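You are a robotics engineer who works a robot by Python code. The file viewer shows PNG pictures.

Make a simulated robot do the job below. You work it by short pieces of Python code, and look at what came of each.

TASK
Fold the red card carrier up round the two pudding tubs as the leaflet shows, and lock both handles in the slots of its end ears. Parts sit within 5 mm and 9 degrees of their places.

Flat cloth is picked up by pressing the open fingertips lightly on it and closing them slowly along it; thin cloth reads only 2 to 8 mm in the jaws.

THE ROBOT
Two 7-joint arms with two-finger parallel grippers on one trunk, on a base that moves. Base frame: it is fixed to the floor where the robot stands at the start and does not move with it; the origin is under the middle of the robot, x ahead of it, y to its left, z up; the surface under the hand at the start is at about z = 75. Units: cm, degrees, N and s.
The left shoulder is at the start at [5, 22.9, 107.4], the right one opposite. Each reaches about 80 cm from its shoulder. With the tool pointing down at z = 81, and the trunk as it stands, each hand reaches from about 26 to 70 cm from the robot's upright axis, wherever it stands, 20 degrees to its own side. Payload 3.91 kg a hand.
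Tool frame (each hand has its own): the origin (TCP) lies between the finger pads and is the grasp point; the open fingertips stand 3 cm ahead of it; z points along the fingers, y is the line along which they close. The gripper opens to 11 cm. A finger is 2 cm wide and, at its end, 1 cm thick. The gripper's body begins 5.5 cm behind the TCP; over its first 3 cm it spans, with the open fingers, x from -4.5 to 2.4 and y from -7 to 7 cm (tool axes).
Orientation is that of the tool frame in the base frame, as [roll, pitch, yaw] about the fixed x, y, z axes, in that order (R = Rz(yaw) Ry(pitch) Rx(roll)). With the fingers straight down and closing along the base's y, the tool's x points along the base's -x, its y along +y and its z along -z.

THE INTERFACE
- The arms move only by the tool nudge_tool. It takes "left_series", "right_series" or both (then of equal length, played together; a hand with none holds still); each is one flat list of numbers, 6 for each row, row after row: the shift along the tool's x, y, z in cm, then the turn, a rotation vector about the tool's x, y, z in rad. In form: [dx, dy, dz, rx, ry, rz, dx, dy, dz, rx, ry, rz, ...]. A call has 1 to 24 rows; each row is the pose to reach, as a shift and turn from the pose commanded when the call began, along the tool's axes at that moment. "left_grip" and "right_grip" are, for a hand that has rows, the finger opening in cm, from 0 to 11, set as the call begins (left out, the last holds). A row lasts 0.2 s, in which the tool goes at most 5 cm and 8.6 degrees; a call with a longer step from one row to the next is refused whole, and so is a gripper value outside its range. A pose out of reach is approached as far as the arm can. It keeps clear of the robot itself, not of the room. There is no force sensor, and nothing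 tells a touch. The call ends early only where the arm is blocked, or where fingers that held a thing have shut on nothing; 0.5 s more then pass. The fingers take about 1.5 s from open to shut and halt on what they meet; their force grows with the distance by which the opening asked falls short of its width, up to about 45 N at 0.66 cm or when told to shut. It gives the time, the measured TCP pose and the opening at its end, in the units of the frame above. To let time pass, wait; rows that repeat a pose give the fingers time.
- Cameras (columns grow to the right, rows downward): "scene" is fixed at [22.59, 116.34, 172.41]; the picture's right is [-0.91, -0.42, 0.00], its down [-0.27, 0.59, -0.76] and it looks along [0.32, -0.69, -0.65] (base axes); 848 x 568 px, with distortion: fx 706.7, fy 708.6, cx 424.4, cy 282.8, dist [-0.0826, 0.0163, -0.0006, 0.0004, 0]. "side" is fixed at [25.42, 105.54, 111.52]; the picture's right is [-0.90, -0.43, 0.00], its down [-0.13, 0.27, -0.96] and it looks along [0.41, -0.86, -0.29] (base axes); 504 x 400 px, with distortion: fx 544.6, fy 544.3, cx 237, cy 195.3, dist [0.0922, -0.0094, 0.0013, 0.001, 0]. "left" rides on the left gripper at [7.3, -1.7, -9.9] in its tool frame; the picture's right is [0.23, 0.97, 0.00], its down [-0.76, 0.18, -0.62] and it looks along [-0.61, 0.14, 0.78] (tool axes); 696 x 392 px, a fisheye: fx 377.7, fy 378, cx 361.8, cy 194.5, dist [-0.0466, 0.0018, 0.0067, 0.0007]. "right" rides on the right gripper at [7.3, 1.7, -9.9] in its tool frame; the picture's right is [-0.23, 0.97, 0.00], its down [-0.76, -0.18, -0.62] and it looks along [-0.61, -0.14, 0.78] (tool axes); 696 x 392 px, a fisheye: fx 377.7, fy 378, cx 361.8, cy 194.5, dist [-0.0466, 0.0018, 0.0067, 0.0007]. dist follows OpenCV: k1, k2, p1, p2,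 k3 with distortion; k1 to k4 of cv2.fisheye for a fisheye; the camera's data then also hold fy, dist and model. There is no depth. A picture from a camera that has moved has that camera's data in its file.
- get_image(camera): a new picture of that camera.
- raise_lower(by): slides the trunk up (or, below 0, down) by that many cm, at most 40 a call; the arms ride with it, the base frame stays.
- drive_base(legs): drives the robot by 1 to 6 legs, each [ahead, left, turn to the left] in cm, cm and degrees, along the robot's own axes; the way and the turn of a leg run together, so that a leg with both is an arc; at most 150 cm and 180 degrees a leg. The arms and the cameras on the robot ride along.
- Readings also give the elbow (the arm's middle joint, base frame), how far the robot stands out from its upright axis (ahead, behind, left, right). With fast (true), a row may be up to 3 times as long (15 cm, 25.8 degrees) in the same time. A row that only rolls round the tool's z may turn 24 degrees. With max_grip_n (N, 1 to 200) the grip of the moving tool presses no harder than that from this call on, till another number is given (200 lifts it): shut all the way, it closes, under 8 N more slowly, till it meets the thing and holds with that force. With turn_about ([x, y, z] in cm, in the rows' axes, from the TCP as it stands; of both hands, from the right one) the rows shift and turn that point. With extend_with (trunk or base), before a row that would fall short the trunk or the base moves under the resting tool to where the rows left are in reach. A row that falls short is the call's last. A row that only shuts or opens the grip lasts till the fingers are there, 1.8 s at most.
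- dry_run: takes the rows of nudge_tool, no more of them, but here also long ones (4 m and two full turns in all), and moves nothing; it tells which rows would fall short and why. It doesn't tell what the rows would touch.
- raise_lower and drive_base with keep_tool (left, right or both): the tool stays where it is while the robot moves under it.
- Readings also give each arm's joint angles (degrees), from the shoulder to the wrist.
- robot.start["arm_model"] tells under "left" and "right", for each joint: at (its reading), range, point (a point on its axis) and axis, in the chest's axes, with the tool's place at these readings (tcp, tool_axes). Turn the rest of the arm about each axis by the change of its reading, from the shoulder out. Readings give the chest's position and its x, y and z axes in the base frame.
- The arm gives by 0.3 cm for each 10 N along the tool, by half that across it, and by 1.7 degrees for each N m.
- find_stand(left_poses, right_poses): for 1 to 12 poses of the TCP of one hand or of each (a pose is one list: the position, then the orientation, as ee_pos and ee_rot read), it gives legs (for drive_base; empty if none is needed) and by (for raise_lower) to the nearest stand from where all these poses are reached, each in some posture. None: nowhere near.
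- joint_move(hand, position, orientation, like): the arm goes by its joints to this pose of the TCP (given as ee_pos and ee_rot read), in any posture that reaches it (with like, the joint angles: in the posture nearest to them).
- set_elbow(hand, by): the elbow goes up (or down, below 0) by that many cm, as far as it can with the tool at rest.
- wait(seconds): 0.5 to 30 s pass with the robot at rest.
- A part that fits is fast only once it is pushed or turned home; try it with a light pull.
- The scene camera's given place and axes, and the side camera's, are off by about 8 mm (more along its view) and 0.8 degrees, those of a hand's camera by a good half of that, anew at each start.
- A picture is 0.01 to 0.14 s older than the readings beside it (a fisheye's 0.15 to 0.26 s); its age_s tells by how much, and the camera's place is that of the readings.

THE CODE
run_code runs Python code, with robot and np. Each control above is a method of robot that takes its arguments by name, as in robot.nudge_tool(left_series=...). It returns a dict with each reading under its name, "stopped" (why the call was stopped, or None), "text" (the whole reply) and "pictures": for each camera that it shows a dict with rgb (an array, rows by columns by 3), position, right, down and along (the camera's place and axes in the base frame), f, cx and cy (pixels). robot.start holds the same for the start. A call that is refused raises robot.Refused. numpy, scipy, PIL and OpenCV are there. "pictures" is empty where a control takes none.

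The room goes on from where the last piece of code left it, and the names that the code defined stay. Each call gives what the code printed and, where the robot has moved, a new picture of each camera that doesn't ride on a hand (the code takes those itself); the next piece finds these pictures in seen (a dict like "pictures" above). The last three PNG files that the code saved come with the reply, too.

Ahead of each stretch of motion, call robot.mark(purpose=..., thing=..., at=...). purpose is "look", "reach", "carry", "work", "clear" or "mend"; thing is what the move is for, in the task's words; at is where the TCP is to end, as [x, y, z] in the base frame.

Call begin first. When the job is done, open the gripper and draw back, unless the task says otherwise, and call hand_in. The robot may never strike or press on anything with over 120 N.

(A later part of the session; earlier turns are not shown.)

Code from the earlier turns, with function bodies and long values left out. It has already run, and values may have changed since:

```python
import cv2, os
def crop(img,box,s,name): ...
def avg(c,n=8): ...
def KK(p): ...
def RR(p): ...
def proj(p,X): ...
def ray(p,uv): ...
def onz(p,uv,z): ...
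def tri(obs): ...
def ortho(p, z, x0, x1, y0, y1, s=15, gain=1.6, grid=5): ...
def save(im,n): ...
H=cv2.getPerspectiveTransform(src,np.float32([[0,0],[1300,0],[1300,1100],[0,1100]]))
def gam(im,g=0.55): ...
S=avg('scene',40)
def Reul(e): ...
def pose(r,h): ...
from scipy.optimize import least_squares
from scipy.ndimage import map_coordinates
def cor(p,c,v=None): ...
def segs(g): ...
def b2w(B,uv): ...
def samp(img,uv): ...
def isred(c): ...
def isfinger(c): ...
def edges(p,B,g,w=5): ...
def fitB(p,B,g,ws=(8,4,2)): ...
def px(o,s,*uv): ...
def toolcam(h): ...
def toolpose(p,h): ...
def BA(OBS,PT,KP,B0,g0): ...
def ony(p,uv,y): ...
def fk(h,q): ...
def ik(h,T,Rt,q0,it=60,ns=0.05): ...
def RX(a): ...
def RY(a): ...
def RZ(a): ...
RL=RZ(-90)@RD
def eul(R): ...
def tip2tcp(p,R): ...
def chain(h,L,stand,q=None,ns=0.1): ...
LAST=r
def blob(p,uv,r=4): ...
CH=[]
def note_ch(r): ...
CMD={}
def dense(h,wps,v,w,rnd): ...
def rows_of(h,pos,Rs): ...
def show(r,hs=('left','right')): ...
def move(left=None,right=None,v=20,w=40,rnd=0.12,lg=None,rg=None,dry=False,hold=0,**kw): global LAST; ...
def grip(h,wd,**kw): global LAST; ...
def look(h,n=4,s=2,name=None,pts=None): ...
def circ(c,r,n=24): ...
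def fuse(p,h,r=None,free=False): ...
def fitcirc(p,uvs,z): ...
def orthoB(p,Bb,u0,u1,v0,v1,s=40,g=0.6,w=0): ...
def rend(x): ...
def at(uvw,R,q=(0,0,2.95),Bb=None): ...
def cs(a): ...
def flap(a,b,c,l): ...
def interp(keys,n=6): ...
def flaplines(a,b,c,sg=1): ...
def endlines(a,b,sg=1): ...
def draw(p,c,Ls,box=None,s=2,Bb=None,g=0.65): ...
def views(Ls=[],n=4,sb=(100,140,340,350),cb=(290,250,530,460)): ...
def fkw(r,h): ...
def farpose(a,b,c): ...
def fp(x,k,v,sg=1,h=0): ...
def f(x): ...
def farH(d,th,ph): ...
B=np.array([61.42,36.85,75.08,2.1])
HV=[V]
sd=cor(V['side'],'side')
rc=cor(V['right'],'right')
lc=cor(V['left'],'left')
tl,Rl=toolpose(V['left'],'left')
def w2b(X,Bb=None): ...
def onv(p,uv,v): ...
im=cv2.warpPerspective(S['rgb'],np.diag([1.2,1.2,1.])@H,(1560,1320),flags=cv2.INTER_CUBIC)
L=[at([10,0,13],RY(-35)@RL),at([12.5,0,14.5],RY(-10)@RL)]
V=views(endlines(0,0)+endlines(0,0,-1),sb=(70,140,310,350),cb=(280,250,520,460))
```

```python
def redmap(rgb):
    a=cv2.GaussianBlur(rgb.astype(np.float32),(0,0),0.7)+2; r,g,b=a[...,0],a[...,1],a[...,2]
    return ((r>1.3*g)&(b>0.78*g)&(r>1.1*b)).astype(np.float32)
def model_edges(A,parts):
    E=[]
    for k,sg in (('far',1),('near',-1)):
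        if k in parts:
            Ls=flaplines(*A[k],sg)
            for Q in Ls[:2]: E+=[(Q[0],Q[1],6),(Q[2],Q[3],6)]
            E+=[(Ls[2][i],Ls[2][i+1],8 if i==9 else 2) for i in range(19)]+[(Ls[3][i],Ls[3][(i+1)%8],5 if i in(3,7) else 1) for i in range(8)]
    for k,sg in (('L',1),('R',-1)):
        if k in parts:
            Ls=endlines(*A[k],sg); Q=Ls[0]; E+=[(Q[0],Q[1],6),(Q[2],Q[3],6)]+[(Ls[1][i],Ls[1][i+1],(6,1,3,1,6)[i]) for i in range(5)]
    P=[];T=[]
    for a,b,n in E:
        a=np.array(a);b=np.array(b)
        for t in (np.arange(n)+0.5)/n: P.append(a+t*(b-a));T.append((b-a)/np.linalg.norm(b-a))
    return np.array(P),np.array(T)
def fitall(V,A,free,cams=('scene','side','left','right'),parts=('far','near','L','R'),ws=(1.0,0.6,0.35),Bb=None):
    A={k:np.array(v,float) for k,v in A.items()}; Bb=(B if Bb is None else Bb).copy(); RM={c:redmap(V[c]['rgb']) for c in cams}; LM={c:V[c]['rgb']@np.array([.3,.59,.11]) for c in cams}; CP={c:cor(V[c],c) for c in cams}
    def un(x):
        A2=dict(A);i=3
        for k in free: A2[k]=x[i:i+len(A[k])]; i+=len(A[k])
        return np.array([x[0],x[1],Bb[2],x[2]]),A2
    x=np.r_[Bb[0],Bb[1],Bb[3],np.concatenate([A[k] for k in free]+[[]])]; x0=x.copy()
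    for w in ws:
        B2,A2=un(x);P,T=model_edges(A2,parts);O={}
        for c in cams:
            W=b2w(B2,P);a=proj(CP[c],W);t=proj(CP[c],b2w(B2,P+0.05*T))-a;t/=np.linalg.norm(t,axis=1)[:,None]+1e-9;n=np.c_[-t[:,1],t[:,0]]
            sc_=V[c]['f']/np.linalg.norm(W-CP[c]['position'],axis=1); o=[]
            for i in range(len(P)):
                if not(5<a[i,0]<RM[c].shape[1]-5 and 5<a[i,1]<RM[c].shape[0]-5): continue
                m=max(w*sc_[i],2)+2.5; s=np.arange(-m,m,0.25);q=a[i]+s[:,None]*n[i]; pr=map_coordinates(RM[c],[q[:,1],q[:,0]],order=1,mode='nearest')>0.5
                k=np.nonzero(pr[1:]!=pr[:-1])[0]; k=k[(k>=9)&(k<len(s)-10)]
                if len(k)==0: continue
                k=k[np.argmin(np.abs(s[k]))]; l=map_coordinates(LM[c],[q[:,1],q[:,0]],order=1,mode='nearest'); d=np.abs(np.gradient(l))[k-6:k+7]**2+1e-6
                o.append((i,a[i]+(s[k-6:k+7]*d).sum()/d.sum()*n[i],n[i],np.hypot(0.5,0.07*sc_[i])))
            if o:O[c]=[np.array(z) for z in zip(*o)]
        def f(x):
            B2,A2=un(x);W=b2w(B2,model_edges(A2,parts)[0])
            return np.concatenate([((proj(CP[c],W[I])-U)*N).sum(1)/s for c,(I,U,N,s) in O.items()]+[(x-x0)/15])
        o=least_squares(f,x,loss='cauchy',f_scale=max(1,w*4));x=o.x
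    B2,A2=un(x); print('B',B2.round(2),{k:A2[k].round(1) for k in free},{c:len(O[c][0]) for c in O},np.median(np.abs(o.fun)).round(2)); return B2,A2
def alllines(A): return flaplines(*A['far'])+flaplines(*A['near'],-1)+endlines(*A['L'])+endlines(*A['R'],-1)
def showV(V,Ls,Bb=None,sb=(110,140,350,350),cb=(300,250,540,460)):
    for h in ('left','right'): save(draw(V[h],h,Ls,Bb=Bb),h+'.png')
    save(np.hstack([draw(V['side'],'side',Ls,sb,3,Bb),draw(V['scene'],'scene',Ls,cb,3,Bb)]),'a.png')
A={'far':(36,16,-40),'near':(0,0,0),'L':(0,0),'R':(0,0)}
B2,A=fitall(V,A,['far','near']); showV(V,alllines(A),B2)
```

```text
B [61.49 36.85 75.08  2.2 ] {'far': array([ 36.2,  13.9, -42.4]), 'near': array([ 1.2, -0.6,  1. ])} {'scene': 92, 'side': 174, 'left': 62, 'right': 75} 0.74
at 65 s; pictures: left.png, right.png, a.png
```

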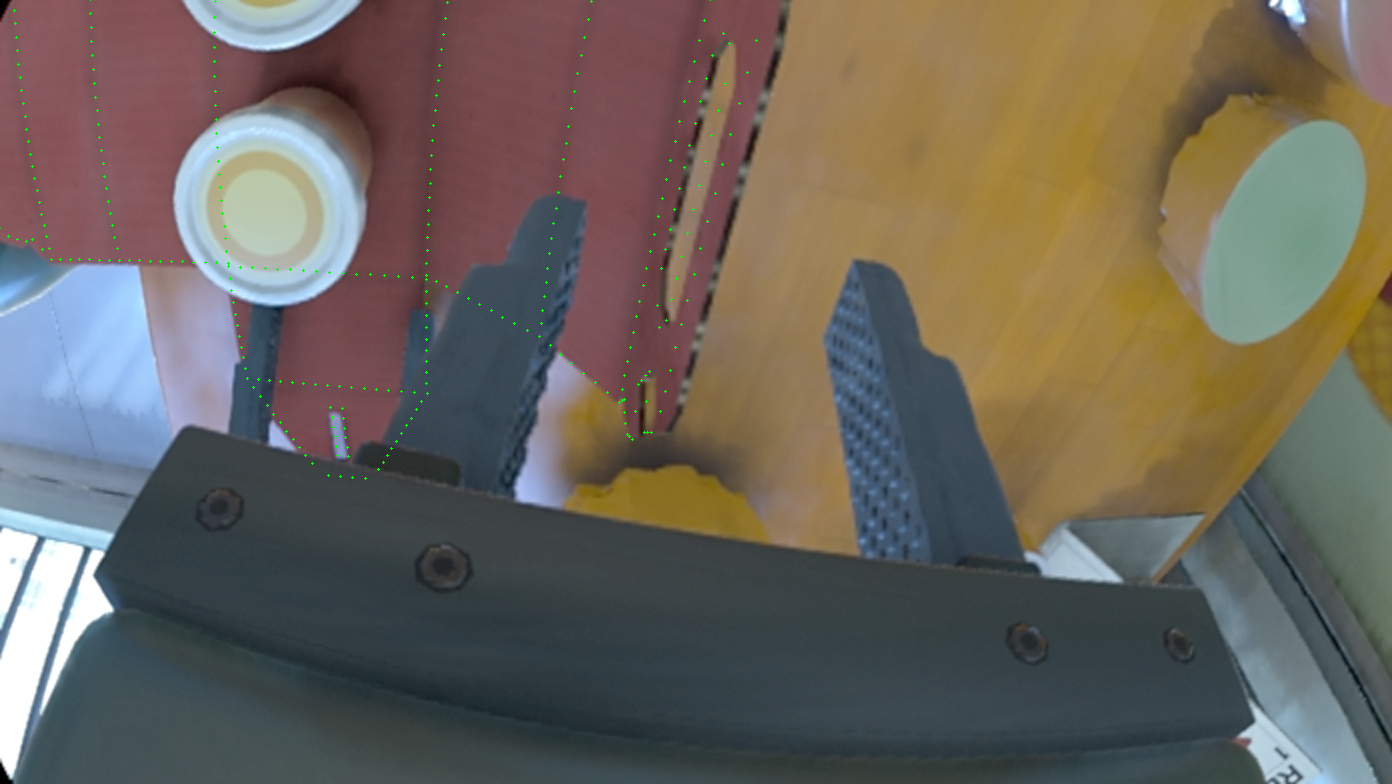

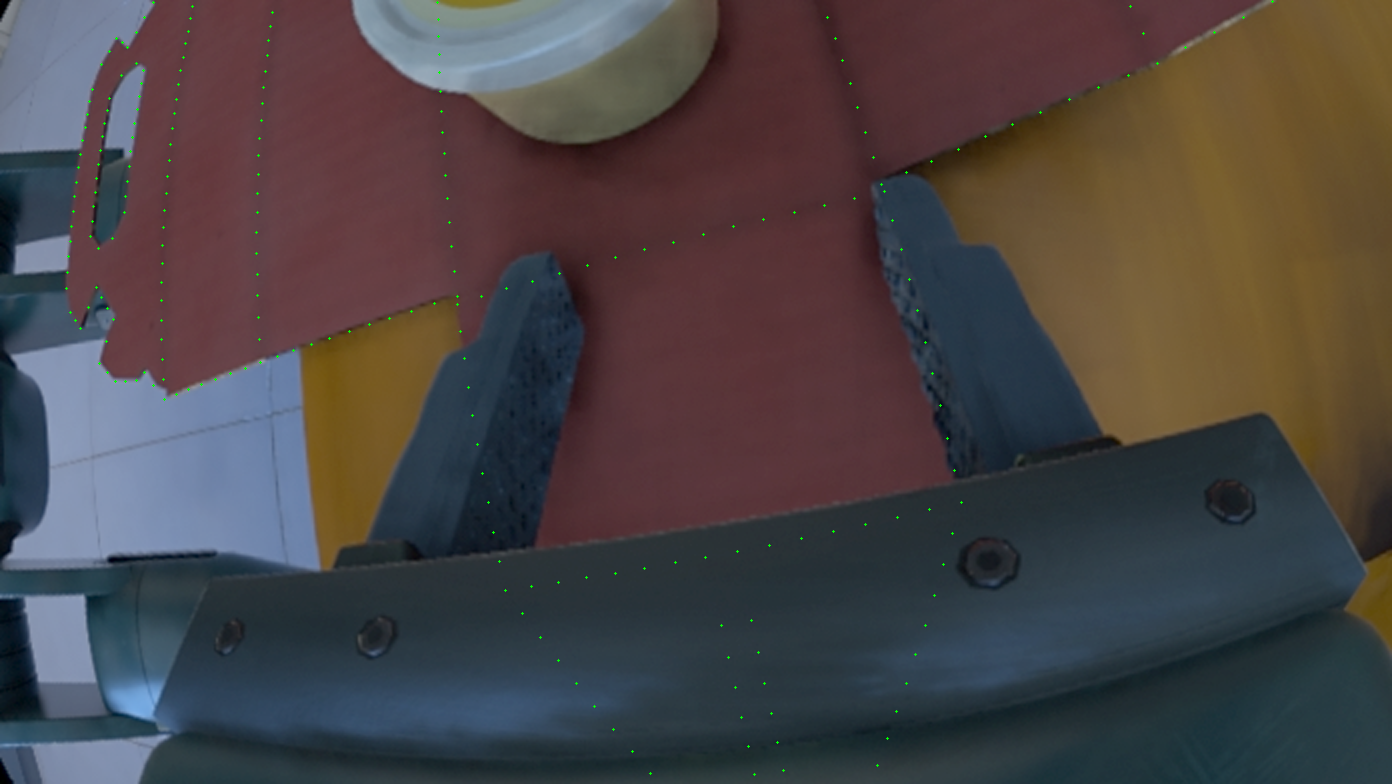

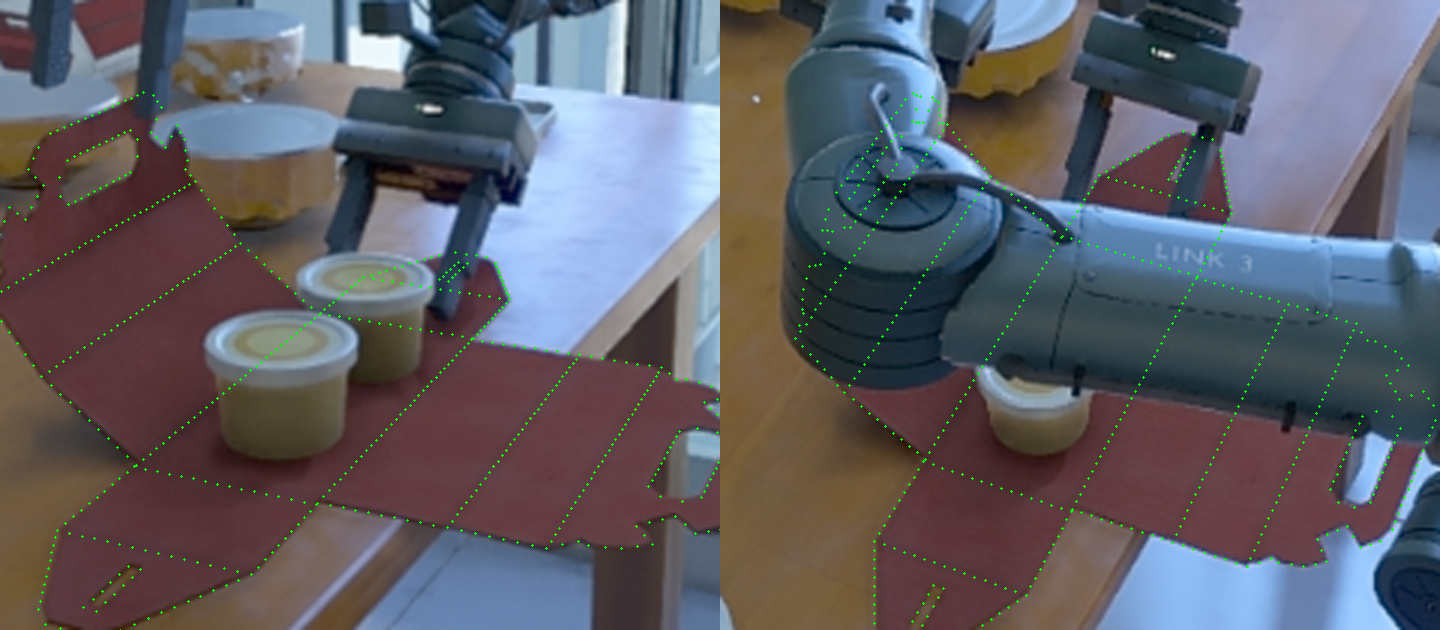

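```python
B=B2
def facepose(a,b,c,h=1.4,sg=1,v=0):
    u,w=flap(a,b,c,h); return at([sg*u,v,w],RY(sg*(90-(a+b-c)))@RL)
p,R=facepose(36,14,-40.5)
move(left=[(p+[0,0,4.5],R),(p,R)],v=7,w=25,lg=3)
grip('left',0,max_grip_n=42)
robot.mark(purpose='work',thing='far side wall, roof and handle of the red card carrier',at=facepose(62,65,40)[0].tolist())
L=[facepose(*k) for k in interp([(36,14,-40.5),(43,38,-20),(55,54,14),(62,65,40)])]
move(left=L,v=4,w=18,rnd=0.1)
V=views(); HV.append(V); A['far']=(65,58,36)
B2,A=fitall(V,A,['far']); showV(V,alllines(A),B2)
```

```text
left cmd [74.05 37.33 86.52] d [-0.1  -0.    0.05] dfk [0.03 0.03 0.1 ] drot [ 0.2 -0.5  0. ] w 3.02 q [92.5, 21.9, -95.6, 82.8, 92.1, -85.3, -27.3]
clock 66.6 stopped None chest [22.98, 29.62, 106.68]
left cmd [74.05 37.33 86.52] d [-0.12 -0.01  0.03] dfk [-0.04  0.07  0.01] drot [-0.1  0.2 -0.1] w 0.12 q [92.3, 21.9, -95.5, 82.5, 92.5, -85.5, -27.7]
clock 67.3 stopped None chest [22.98, 29.62, 106.68]
left cmd [66.61 37.05 88.49] d [0.01 0.06 0.12] dfk [0.06 0.06 0.25] drot [ 0.  -0.8  0.2] w 0.12 q [94.0, 27.2, -93.1, 99.5, 95.5, -88.7, -15.8]
clock 70.4 stopped None chest [22.96, 29.63, 106.68]
B [61.48 36.84 75.08  2.31] {'far': array([63.4, 61.7, 37.6])} {'scene': 91, 'side': 166, 'left': 63, 'right': 72} 0.56
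at 70 s; pictures: scene, side, left.png, right.png, a.png
```

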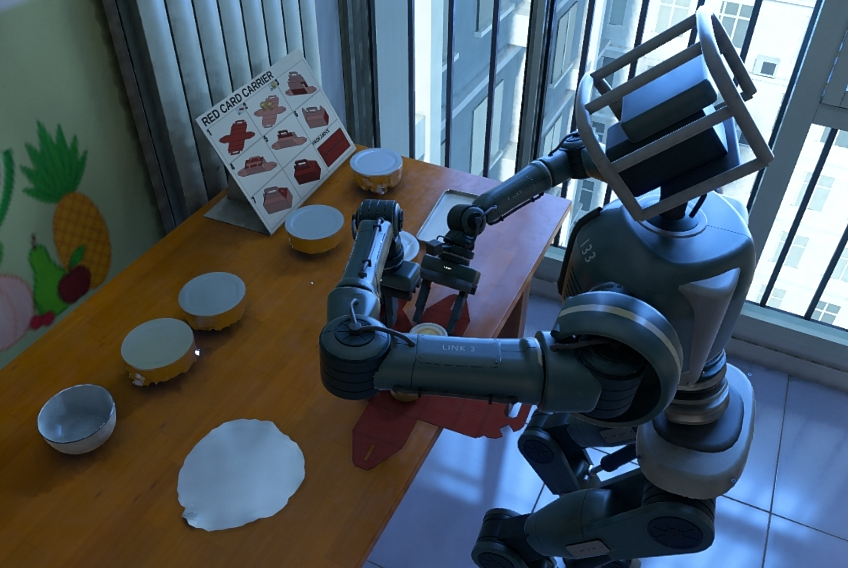

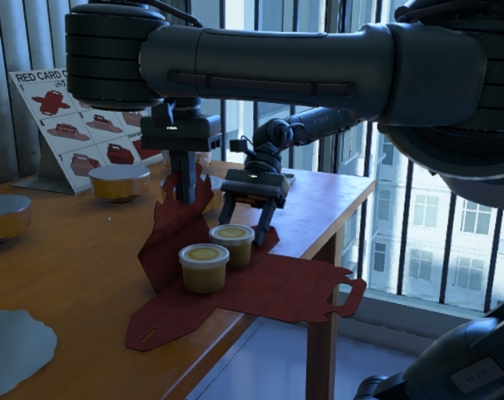

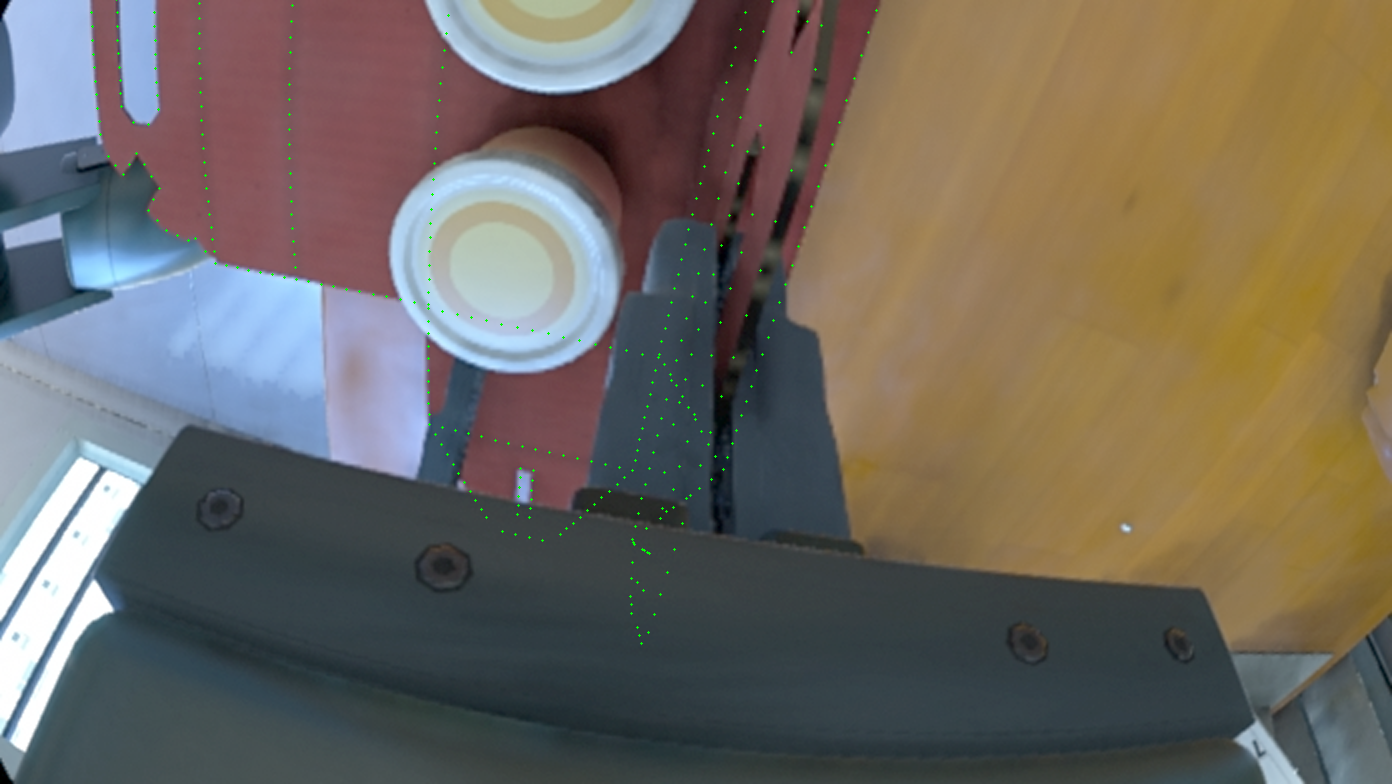

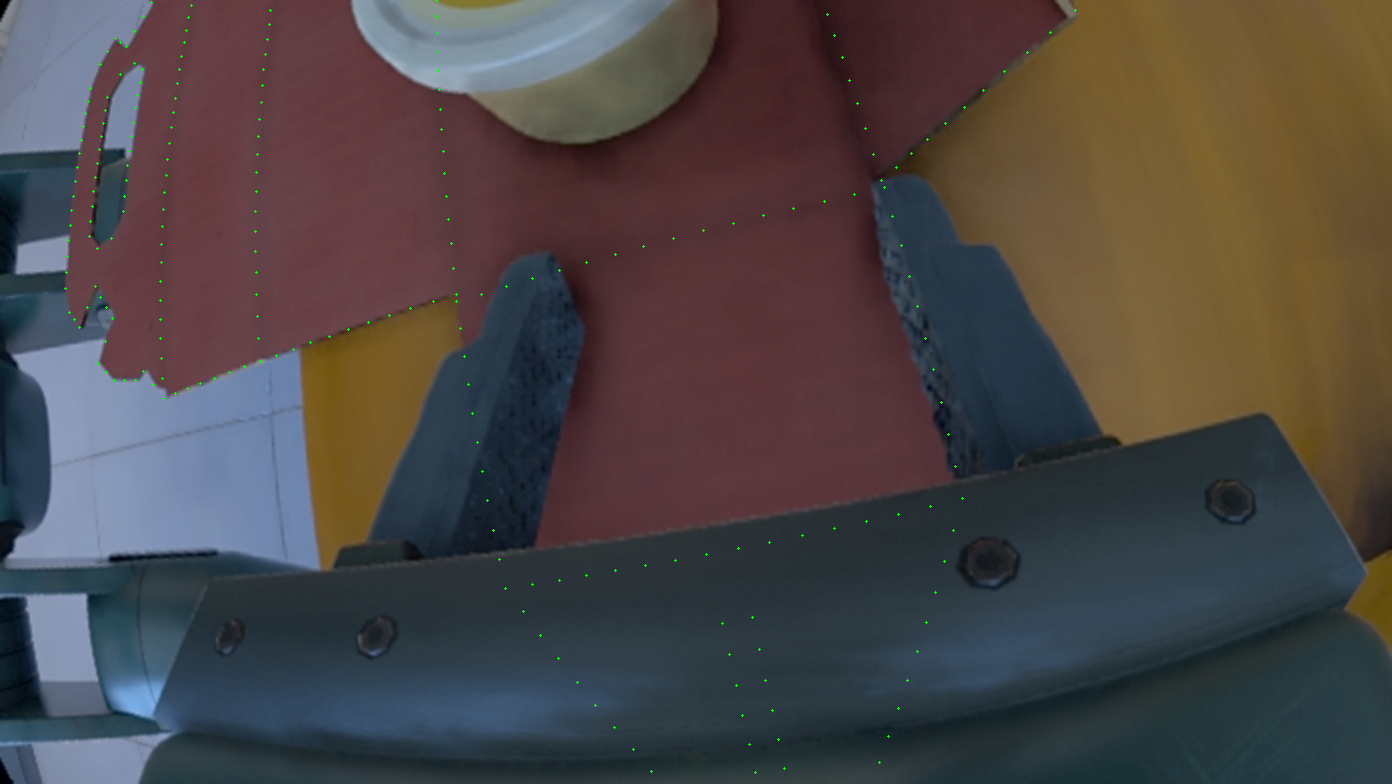

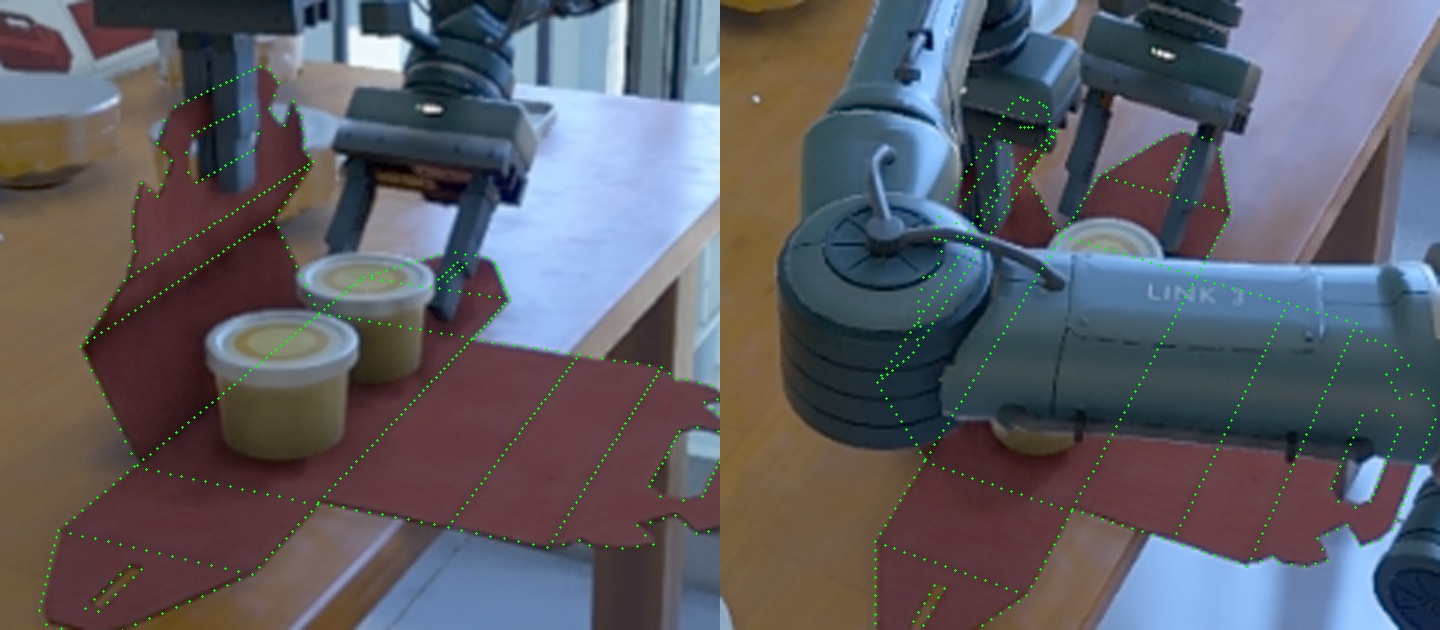

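```python
B=B2
robot.mark(purpose='work',thing='far roof and handle of the red card carrier',at=facepose(52,123,124)[0].tolist())
L=[facepose(*k) for k in interp([(62,65,40),(60,98,92),(52,123,124)])]
move(left=L,dry=True)
move(left=L,v=4,w=18,rnd=0.1)
V=views(); HV.append(V); A['far']=(52,120,120)
B2,A=fitall(V,A,['far']); showV(V,alllines(A),B2)
```

```text
7 rows; every row is in reach
left cmd [68.25 37.11 83.74] d [0.05 0.1  0.19] dfk [0.03 0.05 0.11] drot [-0.1 -0.4  0.1] w 0.12 q [82.5, 13.2, -92.8, 59.4, 115.5, -107.7, -38.6]
clock 73.1 stopped None chest [22.99, 29.57, 106.88]
B [61.47 36.85 75.08  2.38] {'far': array([ 53.4, 120.6, 123.3])} {'scene': 110, 'side': 150, 'left': 47, 'right': 79} 0.61
at 73 s; pictures: scene, side, left.png, right.png, a.png
```

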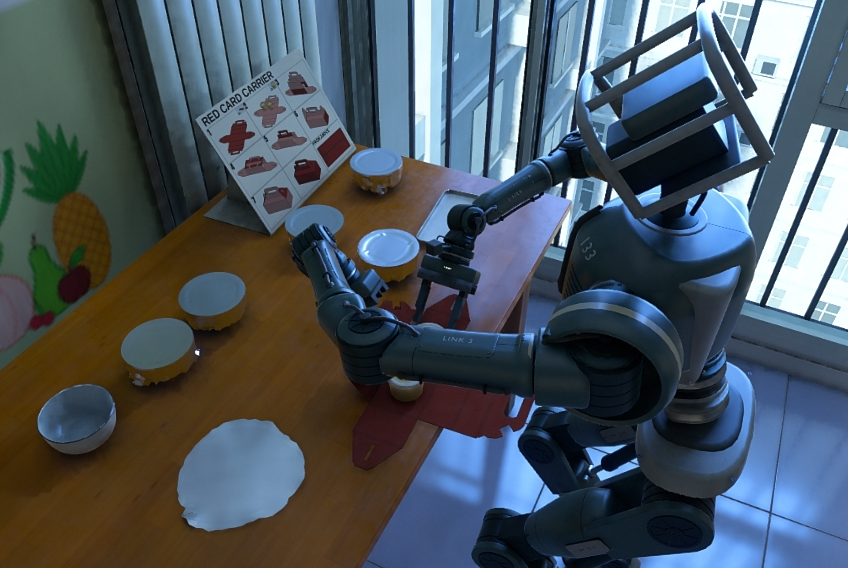

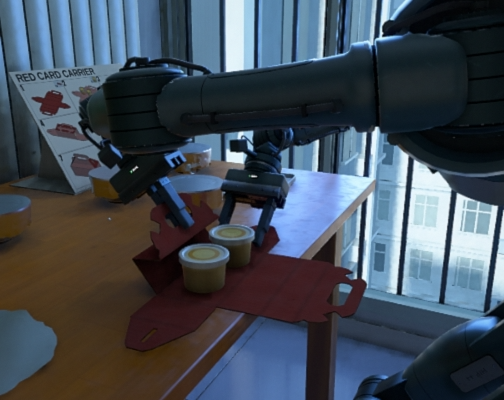

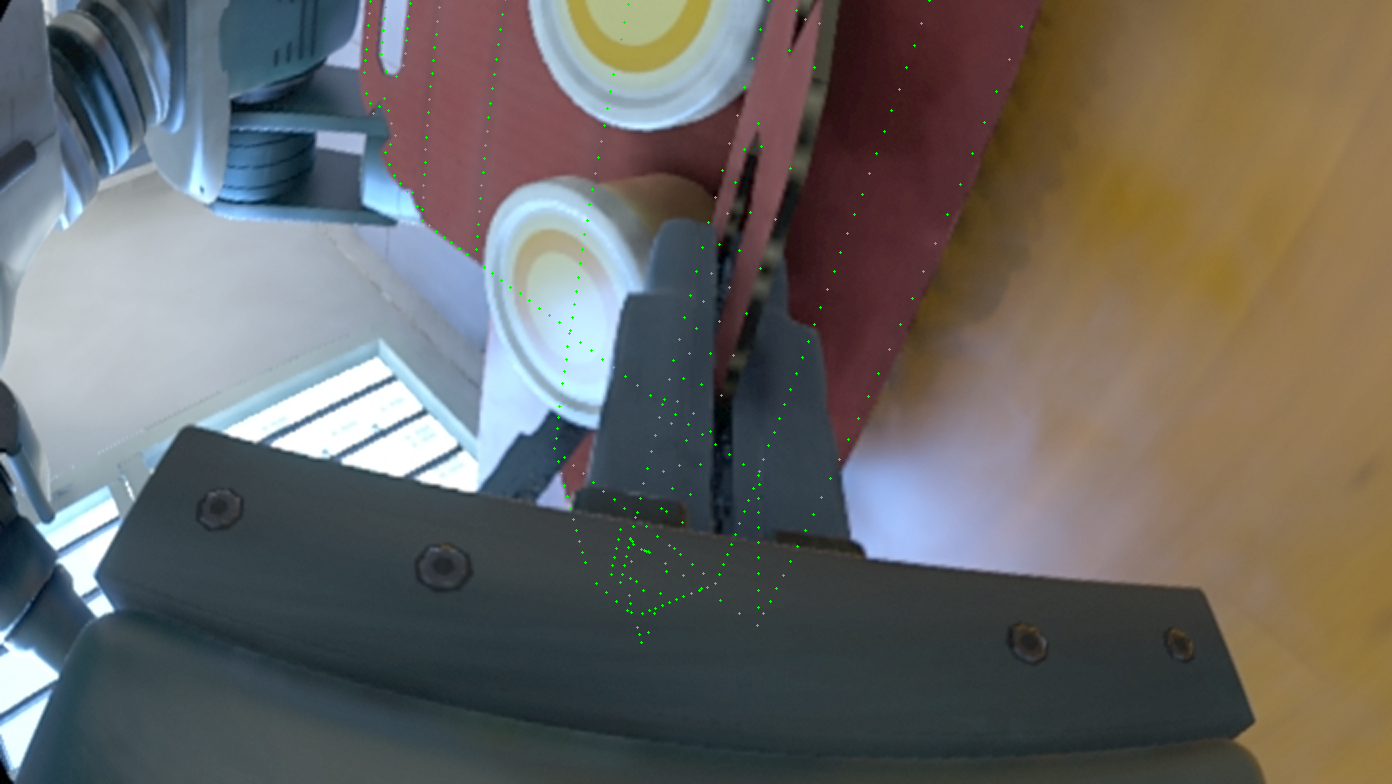

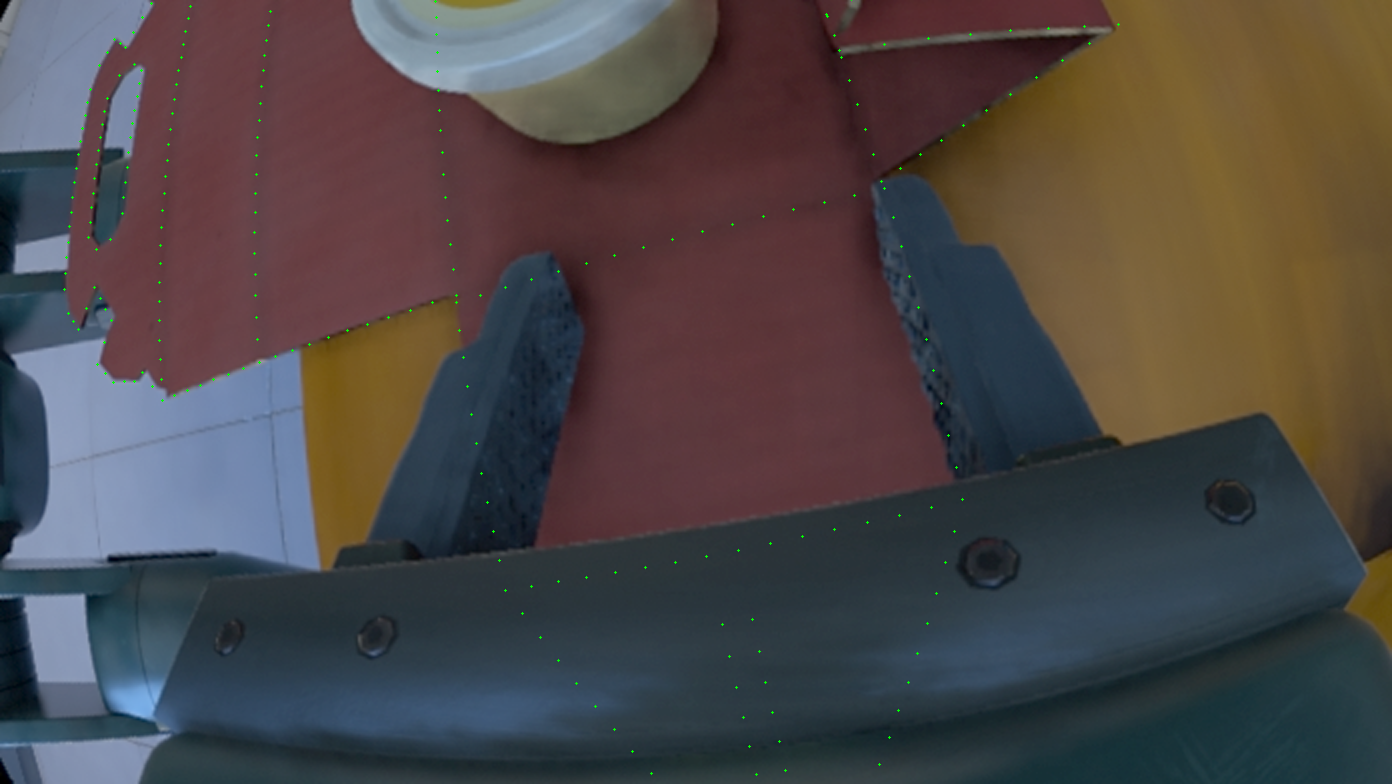

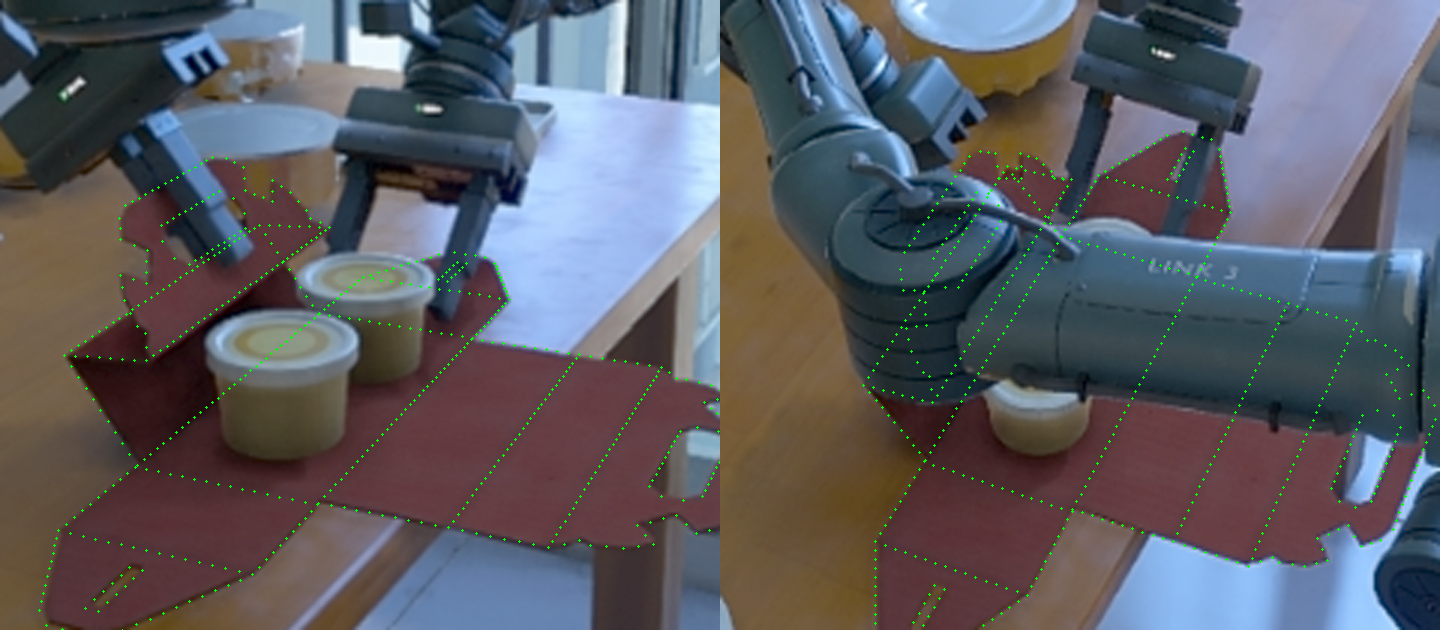

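```python
B=B2
robot.mark(purpose='work',thing='far side wall of the red card carrier',at=facepose(99,83,92)[0].tolist())
L=[facepose(*k) for k in interp([(52,123,124),(56,114,115),(72,101,100),(99.5,83,92)])]
move(left=L,v=5,w=22,rnd=0.1)
V=views(); HV.append(V); A['far']=(99,82,91)
B2,A=fitall(V,A,['far']); save(draw(V['right'],'right',alllines(A),Bb=B2),'b.png')
robot.mark(purpose='clear',thing='far handle of the red card carrier',at=facepose(68,87,88)[0].tolist())
L=[facepose(*k) for k in interp([(99.5,83,92),(68,87,88)])]
move(left=L,v=6,w=25,rnd=0.1)
grip('left',3.5)
V=views(); HV.append(V); A['far']=(66,86,88)
B2,A=fitall(V,A,['far'],ws=(1.5,1,0.6,0.35)); showV(V,alllines(A),B2)
```

```text
left cmd [60.62 36.81 85.35] d [-0.07  0.02  0.07] dfk [-0.05  0.01  0.  ] drot [-0.1 -0.3  0.3] w 0.12 q [92.6, 29.8, -97.6, 114.9, 88.8, -83.2, -2.6]
clock 75.8 stopped None chest [22.76, 29.7, 106.84]
B [61.47 36.86 75.08  2.61] {'far': array([101. ,  82.4,  93.8])} {'scene': 72, 'side': 152, 'left': 68, 'right': 83} 0.71
left cmd [66.11 37.04 86.73] d [0.04 0.01 0.03] dfk [ 0.02 -0.    0.  ] drot [-0.1 -0.   0.2] w 0.12 q [88.7, 22.3, -92.9, 83.3, 109.9, -96.7, -26.1]
clock 77.5 stopped None chest [22.76, 29.69, 106.84]
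left cmd [66.11 37.04 86.73] d [ 0.02 -0.01  0.04] dfk [-0.04  0.03  0.  ] drot [-0.1 -0.   0.2] w 3.54 q [88.7, 22.4, -92.9, 83.5, 109.9, -96.7, -26.0]
clock 78.5 stopped None chest [22.76, 29.67, 106.84]
B [61.46 36.85 75.08  2.54] {'far': array([ 58. , 105. ,  95.3])} {'scene': 88, 'side': 129, 'left': 68, 'right': 73} 0.7
at 78 s; pictures: scene, side, left.png, right.png, a.png
```

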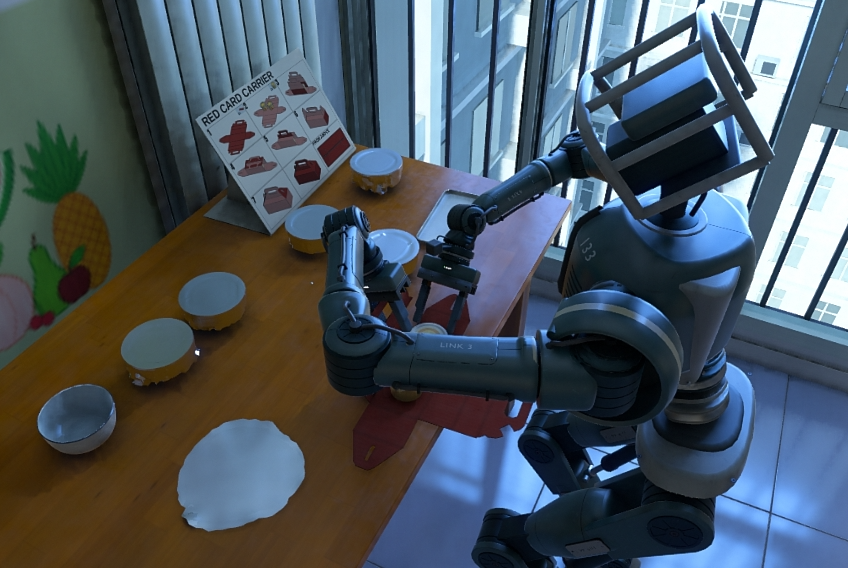

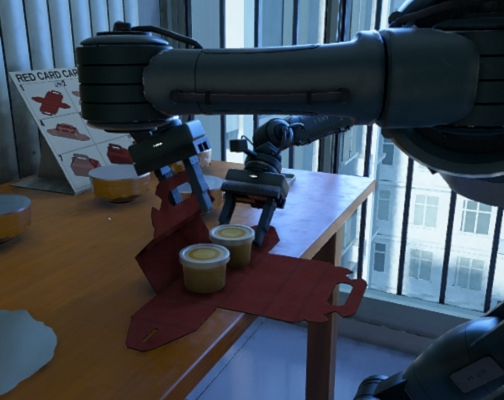

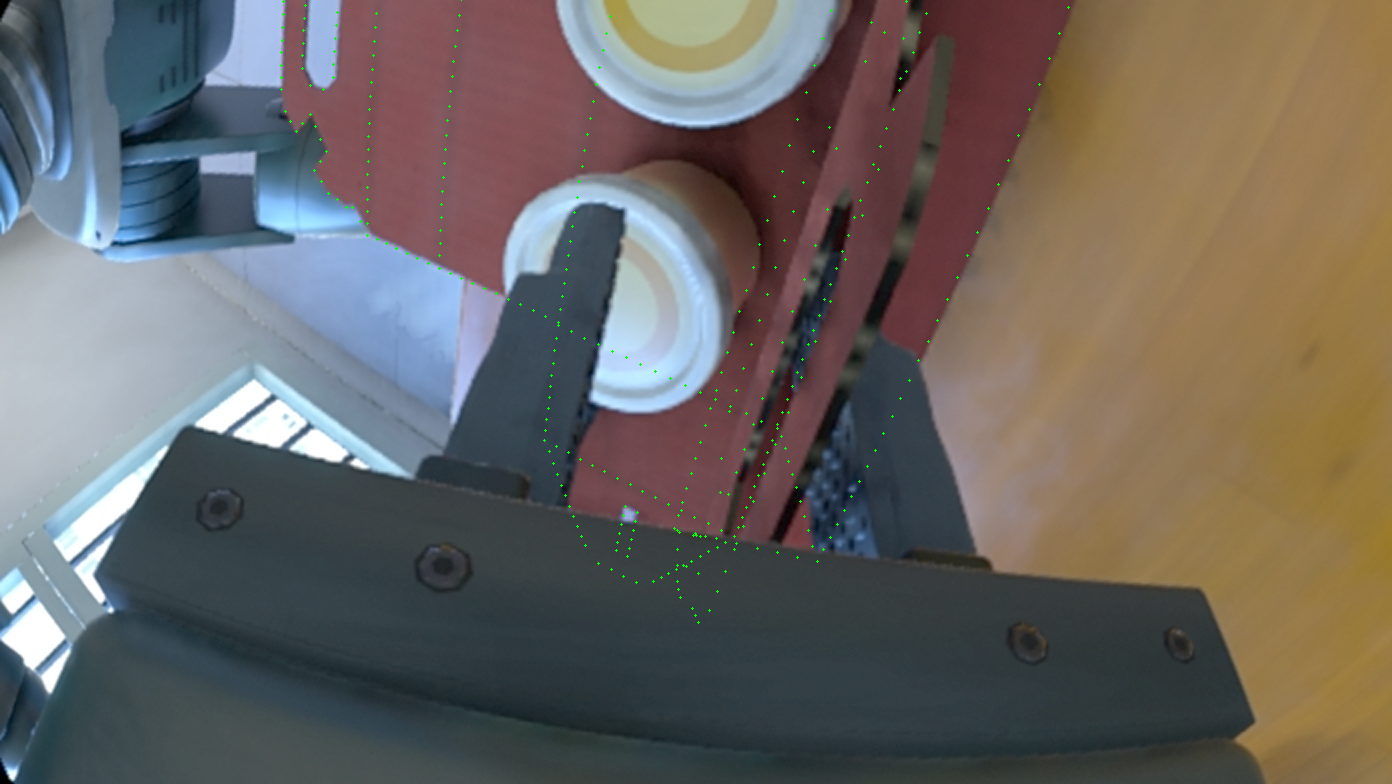

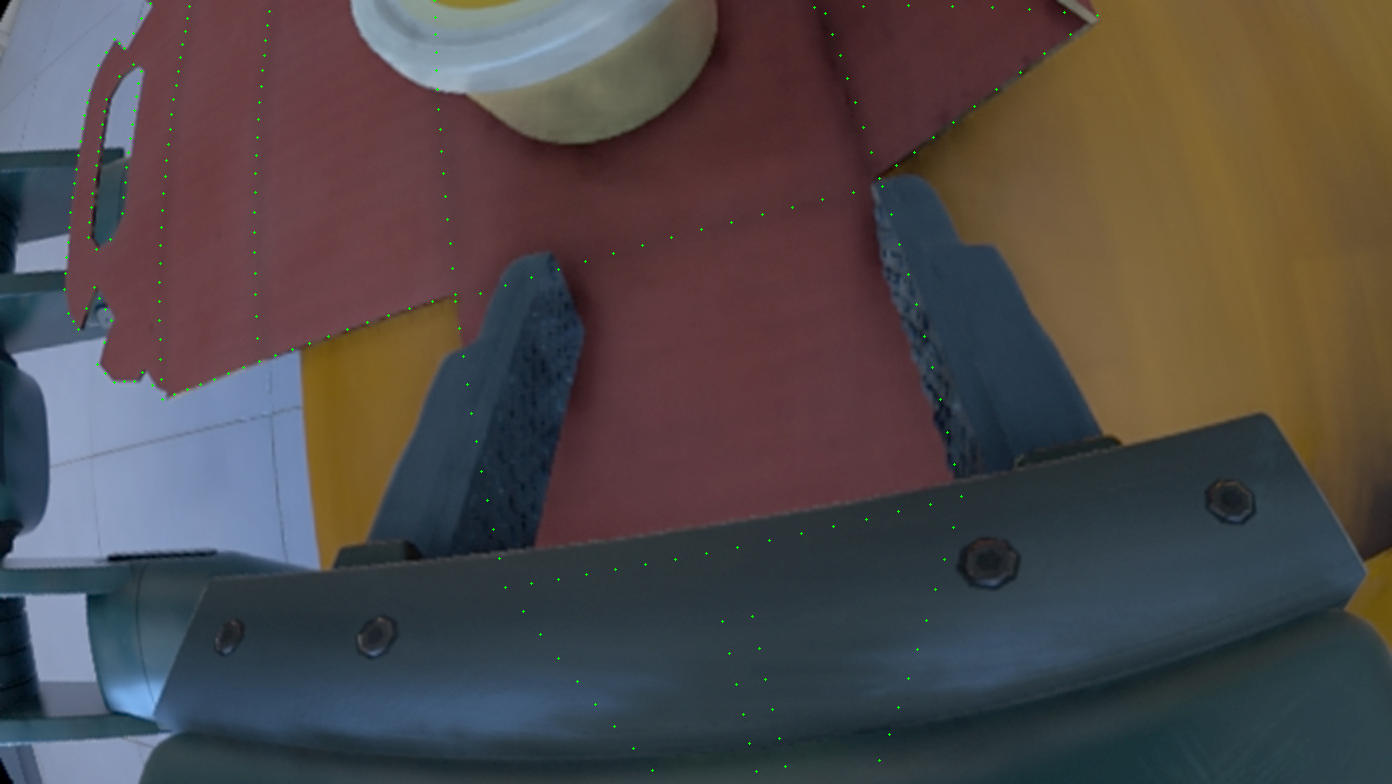

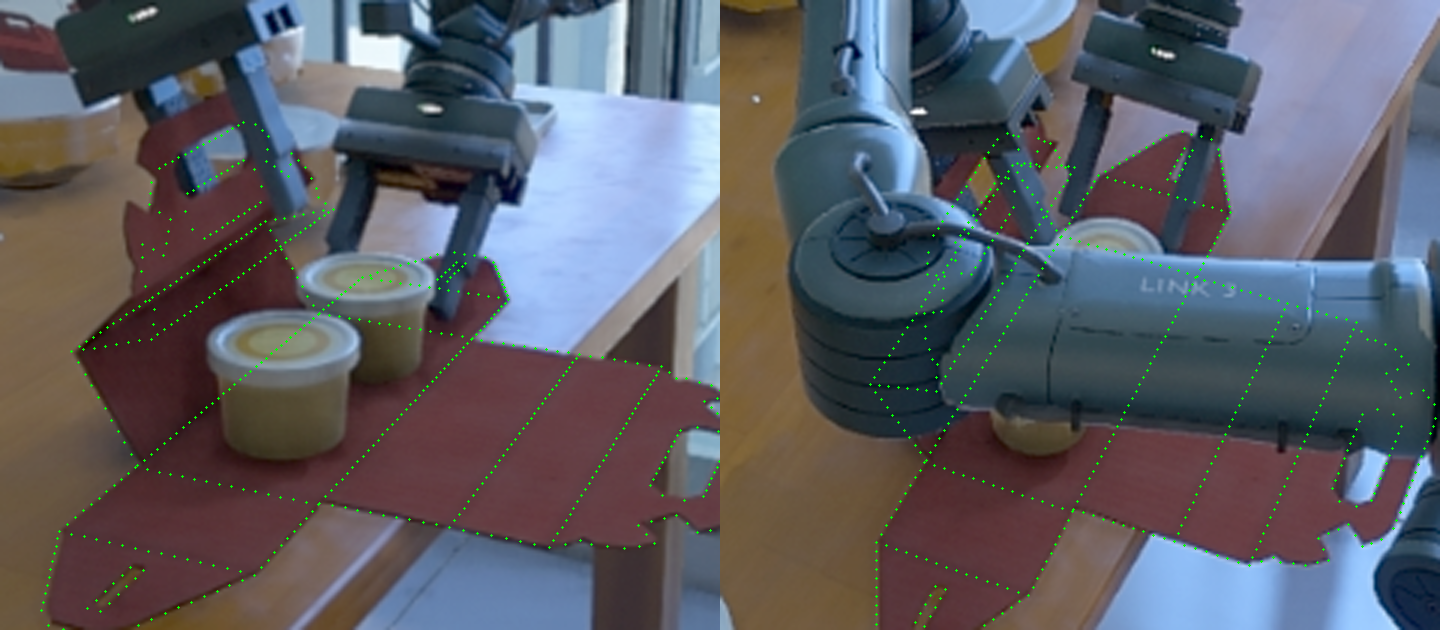

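```python
A['far']=(58,77,68); B2,A=fitall(V,A,['far'],ws=(0.6,0.35)); B=B2
def scoop(tipuvw,p,tau,W): return at(tipuvw,RY(-p)@RX(-tau)@RL,(0,-W/2,2.95))
t,R=CMD['left']
def trial(p,tau,W=7):
    wt=-(4.4/np.tan(np.radians(p))+1.2)
    L=[(t-7*R[:,2]+[1.5,0,0],R),at([0,6,20],RY(0)@RX(-15)@RL),at([-11,14,10],RY(-p*0.6)@RX(-tau*0.8)@RL),scoop([-18.5,14,wt],p,tau,W),scoop([-18,2,wt],p,tau,W),
       scoop([-16,2,4],p*0.8,tau,W),scoop([-12.5,2,9],p*0.5,tau,W),scoop([-8,2,12],0,tau,W)]
    return L
for p,tau in [(45,45),(60,45),(45,55),(60,55),(70,50)]:
    L=trial(p,tau); print(p,tau); move(left=L,dry=True)
L=trial(55,50)
chain('left',[(str(i),p+3*R[:,2],R) for i,(p,R) in enumerate(L)],(22.85,29.62,0.27,-0.55),q=LAST['left_joint angles'])
```

```text
B [61.46 36.83 75.08  2.51] {'far': array([58.9, 78.6, 72.5])} {'scene': 95, 'side': 149, 'left': 62, 'right': 72} 0.64
45 45
27 rows; left hand would fall short: row 9, 10, 11, 12, 13, 14, 15, 16, 17, 18, 19, 20, 21 (row 9: joint 4 at its end (1 is at the shoulder); short by 2.6 cm and 5.0 degrees; another posture of the arm reaches the last pose; with extend_with the robot looks for a place from which the rows are in reach)
60 45
28 rows; left hand would fall short: row 9, 10, 11, 12, 13, 14, 15, 16, 17, 18, 19, 20, 21 (row 9: joint 4 at its end (1 is at the shoulder); short by 3.0 cm and 7.0 degrees; another posture of the arm reaches the last pose; with extend_with the robot looks for a place from which the rows are in reach)
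45 55
27 rows; left hand would fall short: row 9, 10, 11, 12, 13, 14, 15, 16, 17, 18, 19, 20, 21 (row 9: joint 4 at its end (1 is at the shoulder); short by 1.6 cm and 3.0 degrees; another posture of the arm reaches the last pose; with extend_with the robot looks for a place from which the rows are in reach)
60 55
28 rows; left hand would fall short: row 9, 10, 11, 12, 13, 14, 15, 16, 17, 18, 19, 20, 21 (row 9: joint 4 at its end (1 is at the shoulder); short by 2.1 cm and 5.0 degrees; another posture of the arm reaches the last pose; with extend_with the robot looks for a place from which the rows are in reach)
70 50
30 rows; left hand would fall short: row 8, 9, 10, 11, 12, 13, 14, 15, 16, 17, 18, 19, 20, 21 (row 8: joint 4 at its end (1 is at the shoulder); short by 2.0 cm and 5.0 degrees; another posture of the arm reaches the last pose; with extend_with the robot looks for a place from which the rows are in reach)
  left 0 [  98.   17.  -97.   70.  118. -102.  -34.] 0.0 elbow [ 58.  60. 111.]
  left 1 [103.  51. -86. 118. 108. -84. -19.] 0.0 elbow [ 48.  75. 112.]
  left 2 [ 62. 113. -93. 144.  94. -20. -77.] 0.297 elbow [ 18.  82. 112.]
  left 3 [ 113.  147. -147.  133.  114.  -41. -159.] 0.356 elbow [ 5. 70. 95.]
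  left 4 [  34.   69. -114.  138.  107.   37. -140.] 0.913 elbow [34. 81. 96.]
  left 5 [  58.   81. -116.  144.  151.   26. -159.] 0.321 elbow [ 33.  83. 103.]
  left 6 [ -47.  122.   13.  144.  155.   16. -112.] 2.059 elbow [ 41.  79. 117.]
  left 7 [-59. 120.  41. 131. 136. -24. -60.] 0.182 elbow [ 42.  79. 114.]
at 78 s; pictures: scene, side
```

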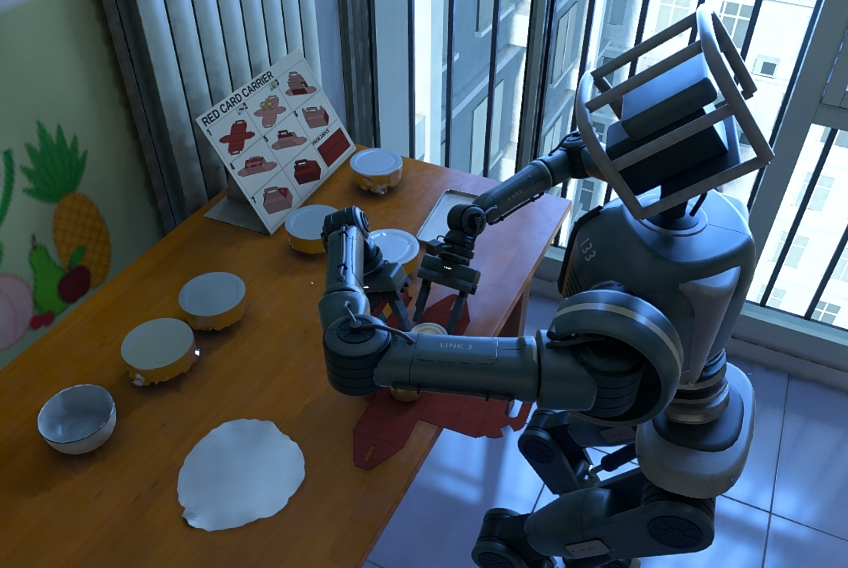

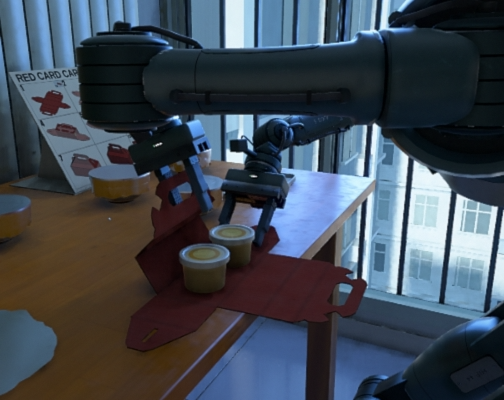

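```python
t,R=CMD['left']
robot.mark(purpose='clear',thing='far handle of the red card carrier',at=[69,37,96])
L=[(t-3*R[:,2]+[1.0,0,0],R),(t-7*R[:,2]+[1.0,0,0],R),at([7.5,0,18],RY(8)@RL)]
RP_=RX(45)@RL;QE=(-1,0,2.95)
move(left=L,right=[(CMD['right'][0]+[0,0,1.3],CMD['right'][1]),at([0,-12,1.2],RP_,QE)],v={'left':10,'right':3},w=30,lg=6)
robot.mark(purpose='reach',thing='near handle of the red card carrier',at=[43,36,76])
r=robot.drive_base(legs=[[-16,0,0]],keep_tool='right'); print(r['text']); LAST=r; CH.clear(); note_ch(r)
V=views(); HV.append(V)
for h in ('left','right'): CMD[h]=toolpose(V[h],h); print(CMD[h][0])
A['far']=(56,76,72); B2,A=fitall(V,A,['far','near']); showV(V,alllines(A),B2)
```

```text
left cmd [69.37 37.18 96.  ] d [-0.09 -0.04  0.12] dfk [-0.02  0.04  0.04] drot [0.1 0.1 0.1] w 6.04 q [100.8, 23.1, -90.8, 85.9, 106.9, -97.5, -23.9]
right cmd [62.05 23.47 79.07] d [-0.    0.02  0.17] dfk [0.01 0.14 0.22] drot [ 0.1 -0.1 -0.1] w 5.97 q [62.3, 49.4, -83.4, 111.7, -82.9, 45.9, -43.1]
clock 80.5 stopped None chest [22.79, 29.67, 106.89]
clock: 84.2
left_ee_pos: [53.38, 37.14, 96.06]
left_ee_rot: [-171.8, -0.1, 92.6]
left_width: 6.04
left_joint angles: [100.7, 23.1, -90.8, 85.8, 106.9, -97.6, -24.0]
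left_elbow: [40.74, 62.74, 111.98]
right_ee_pos: [62.16, 23.44, 79.43]
right_ee_rot: [179.9, -45.1, 92.4]
right_width: 5.97
right_joint angles: [66.6, 29.2, -75.7, 68.3, -68.8, 61.7, -67.3]
right_elbow: [38.0, -6.48, 96.4]
trunk travel left (down, up): [-28.9, 21.4]
robot x, y, heading: [6.98, 29.33, 0.2]
stands out: [61.1, 29.5, 39.2, 43.3]
chest position: [6.84, 29.48, 106.82]
chest axes: [[1.0, 0.0031, -0.0001], [-0.0031, 1.0, 0.0], [0.0001, 0.0, 1.0]]
[53.32575709 37.08498843 95.9329184 ]
[62.12915518 23.45463663 79.33773578]
B [61.39 36.78 75.08  2.35] {'far': array([48.1, 89.1, 77.3]), 'near': array([0.5, 0.3, 1.1])} {'scene': 65, 'side': 126, 'left': 88, 'right': 69} 0.71
at 84 s; pictures: scene, side, left.png, right.png, a.png
```

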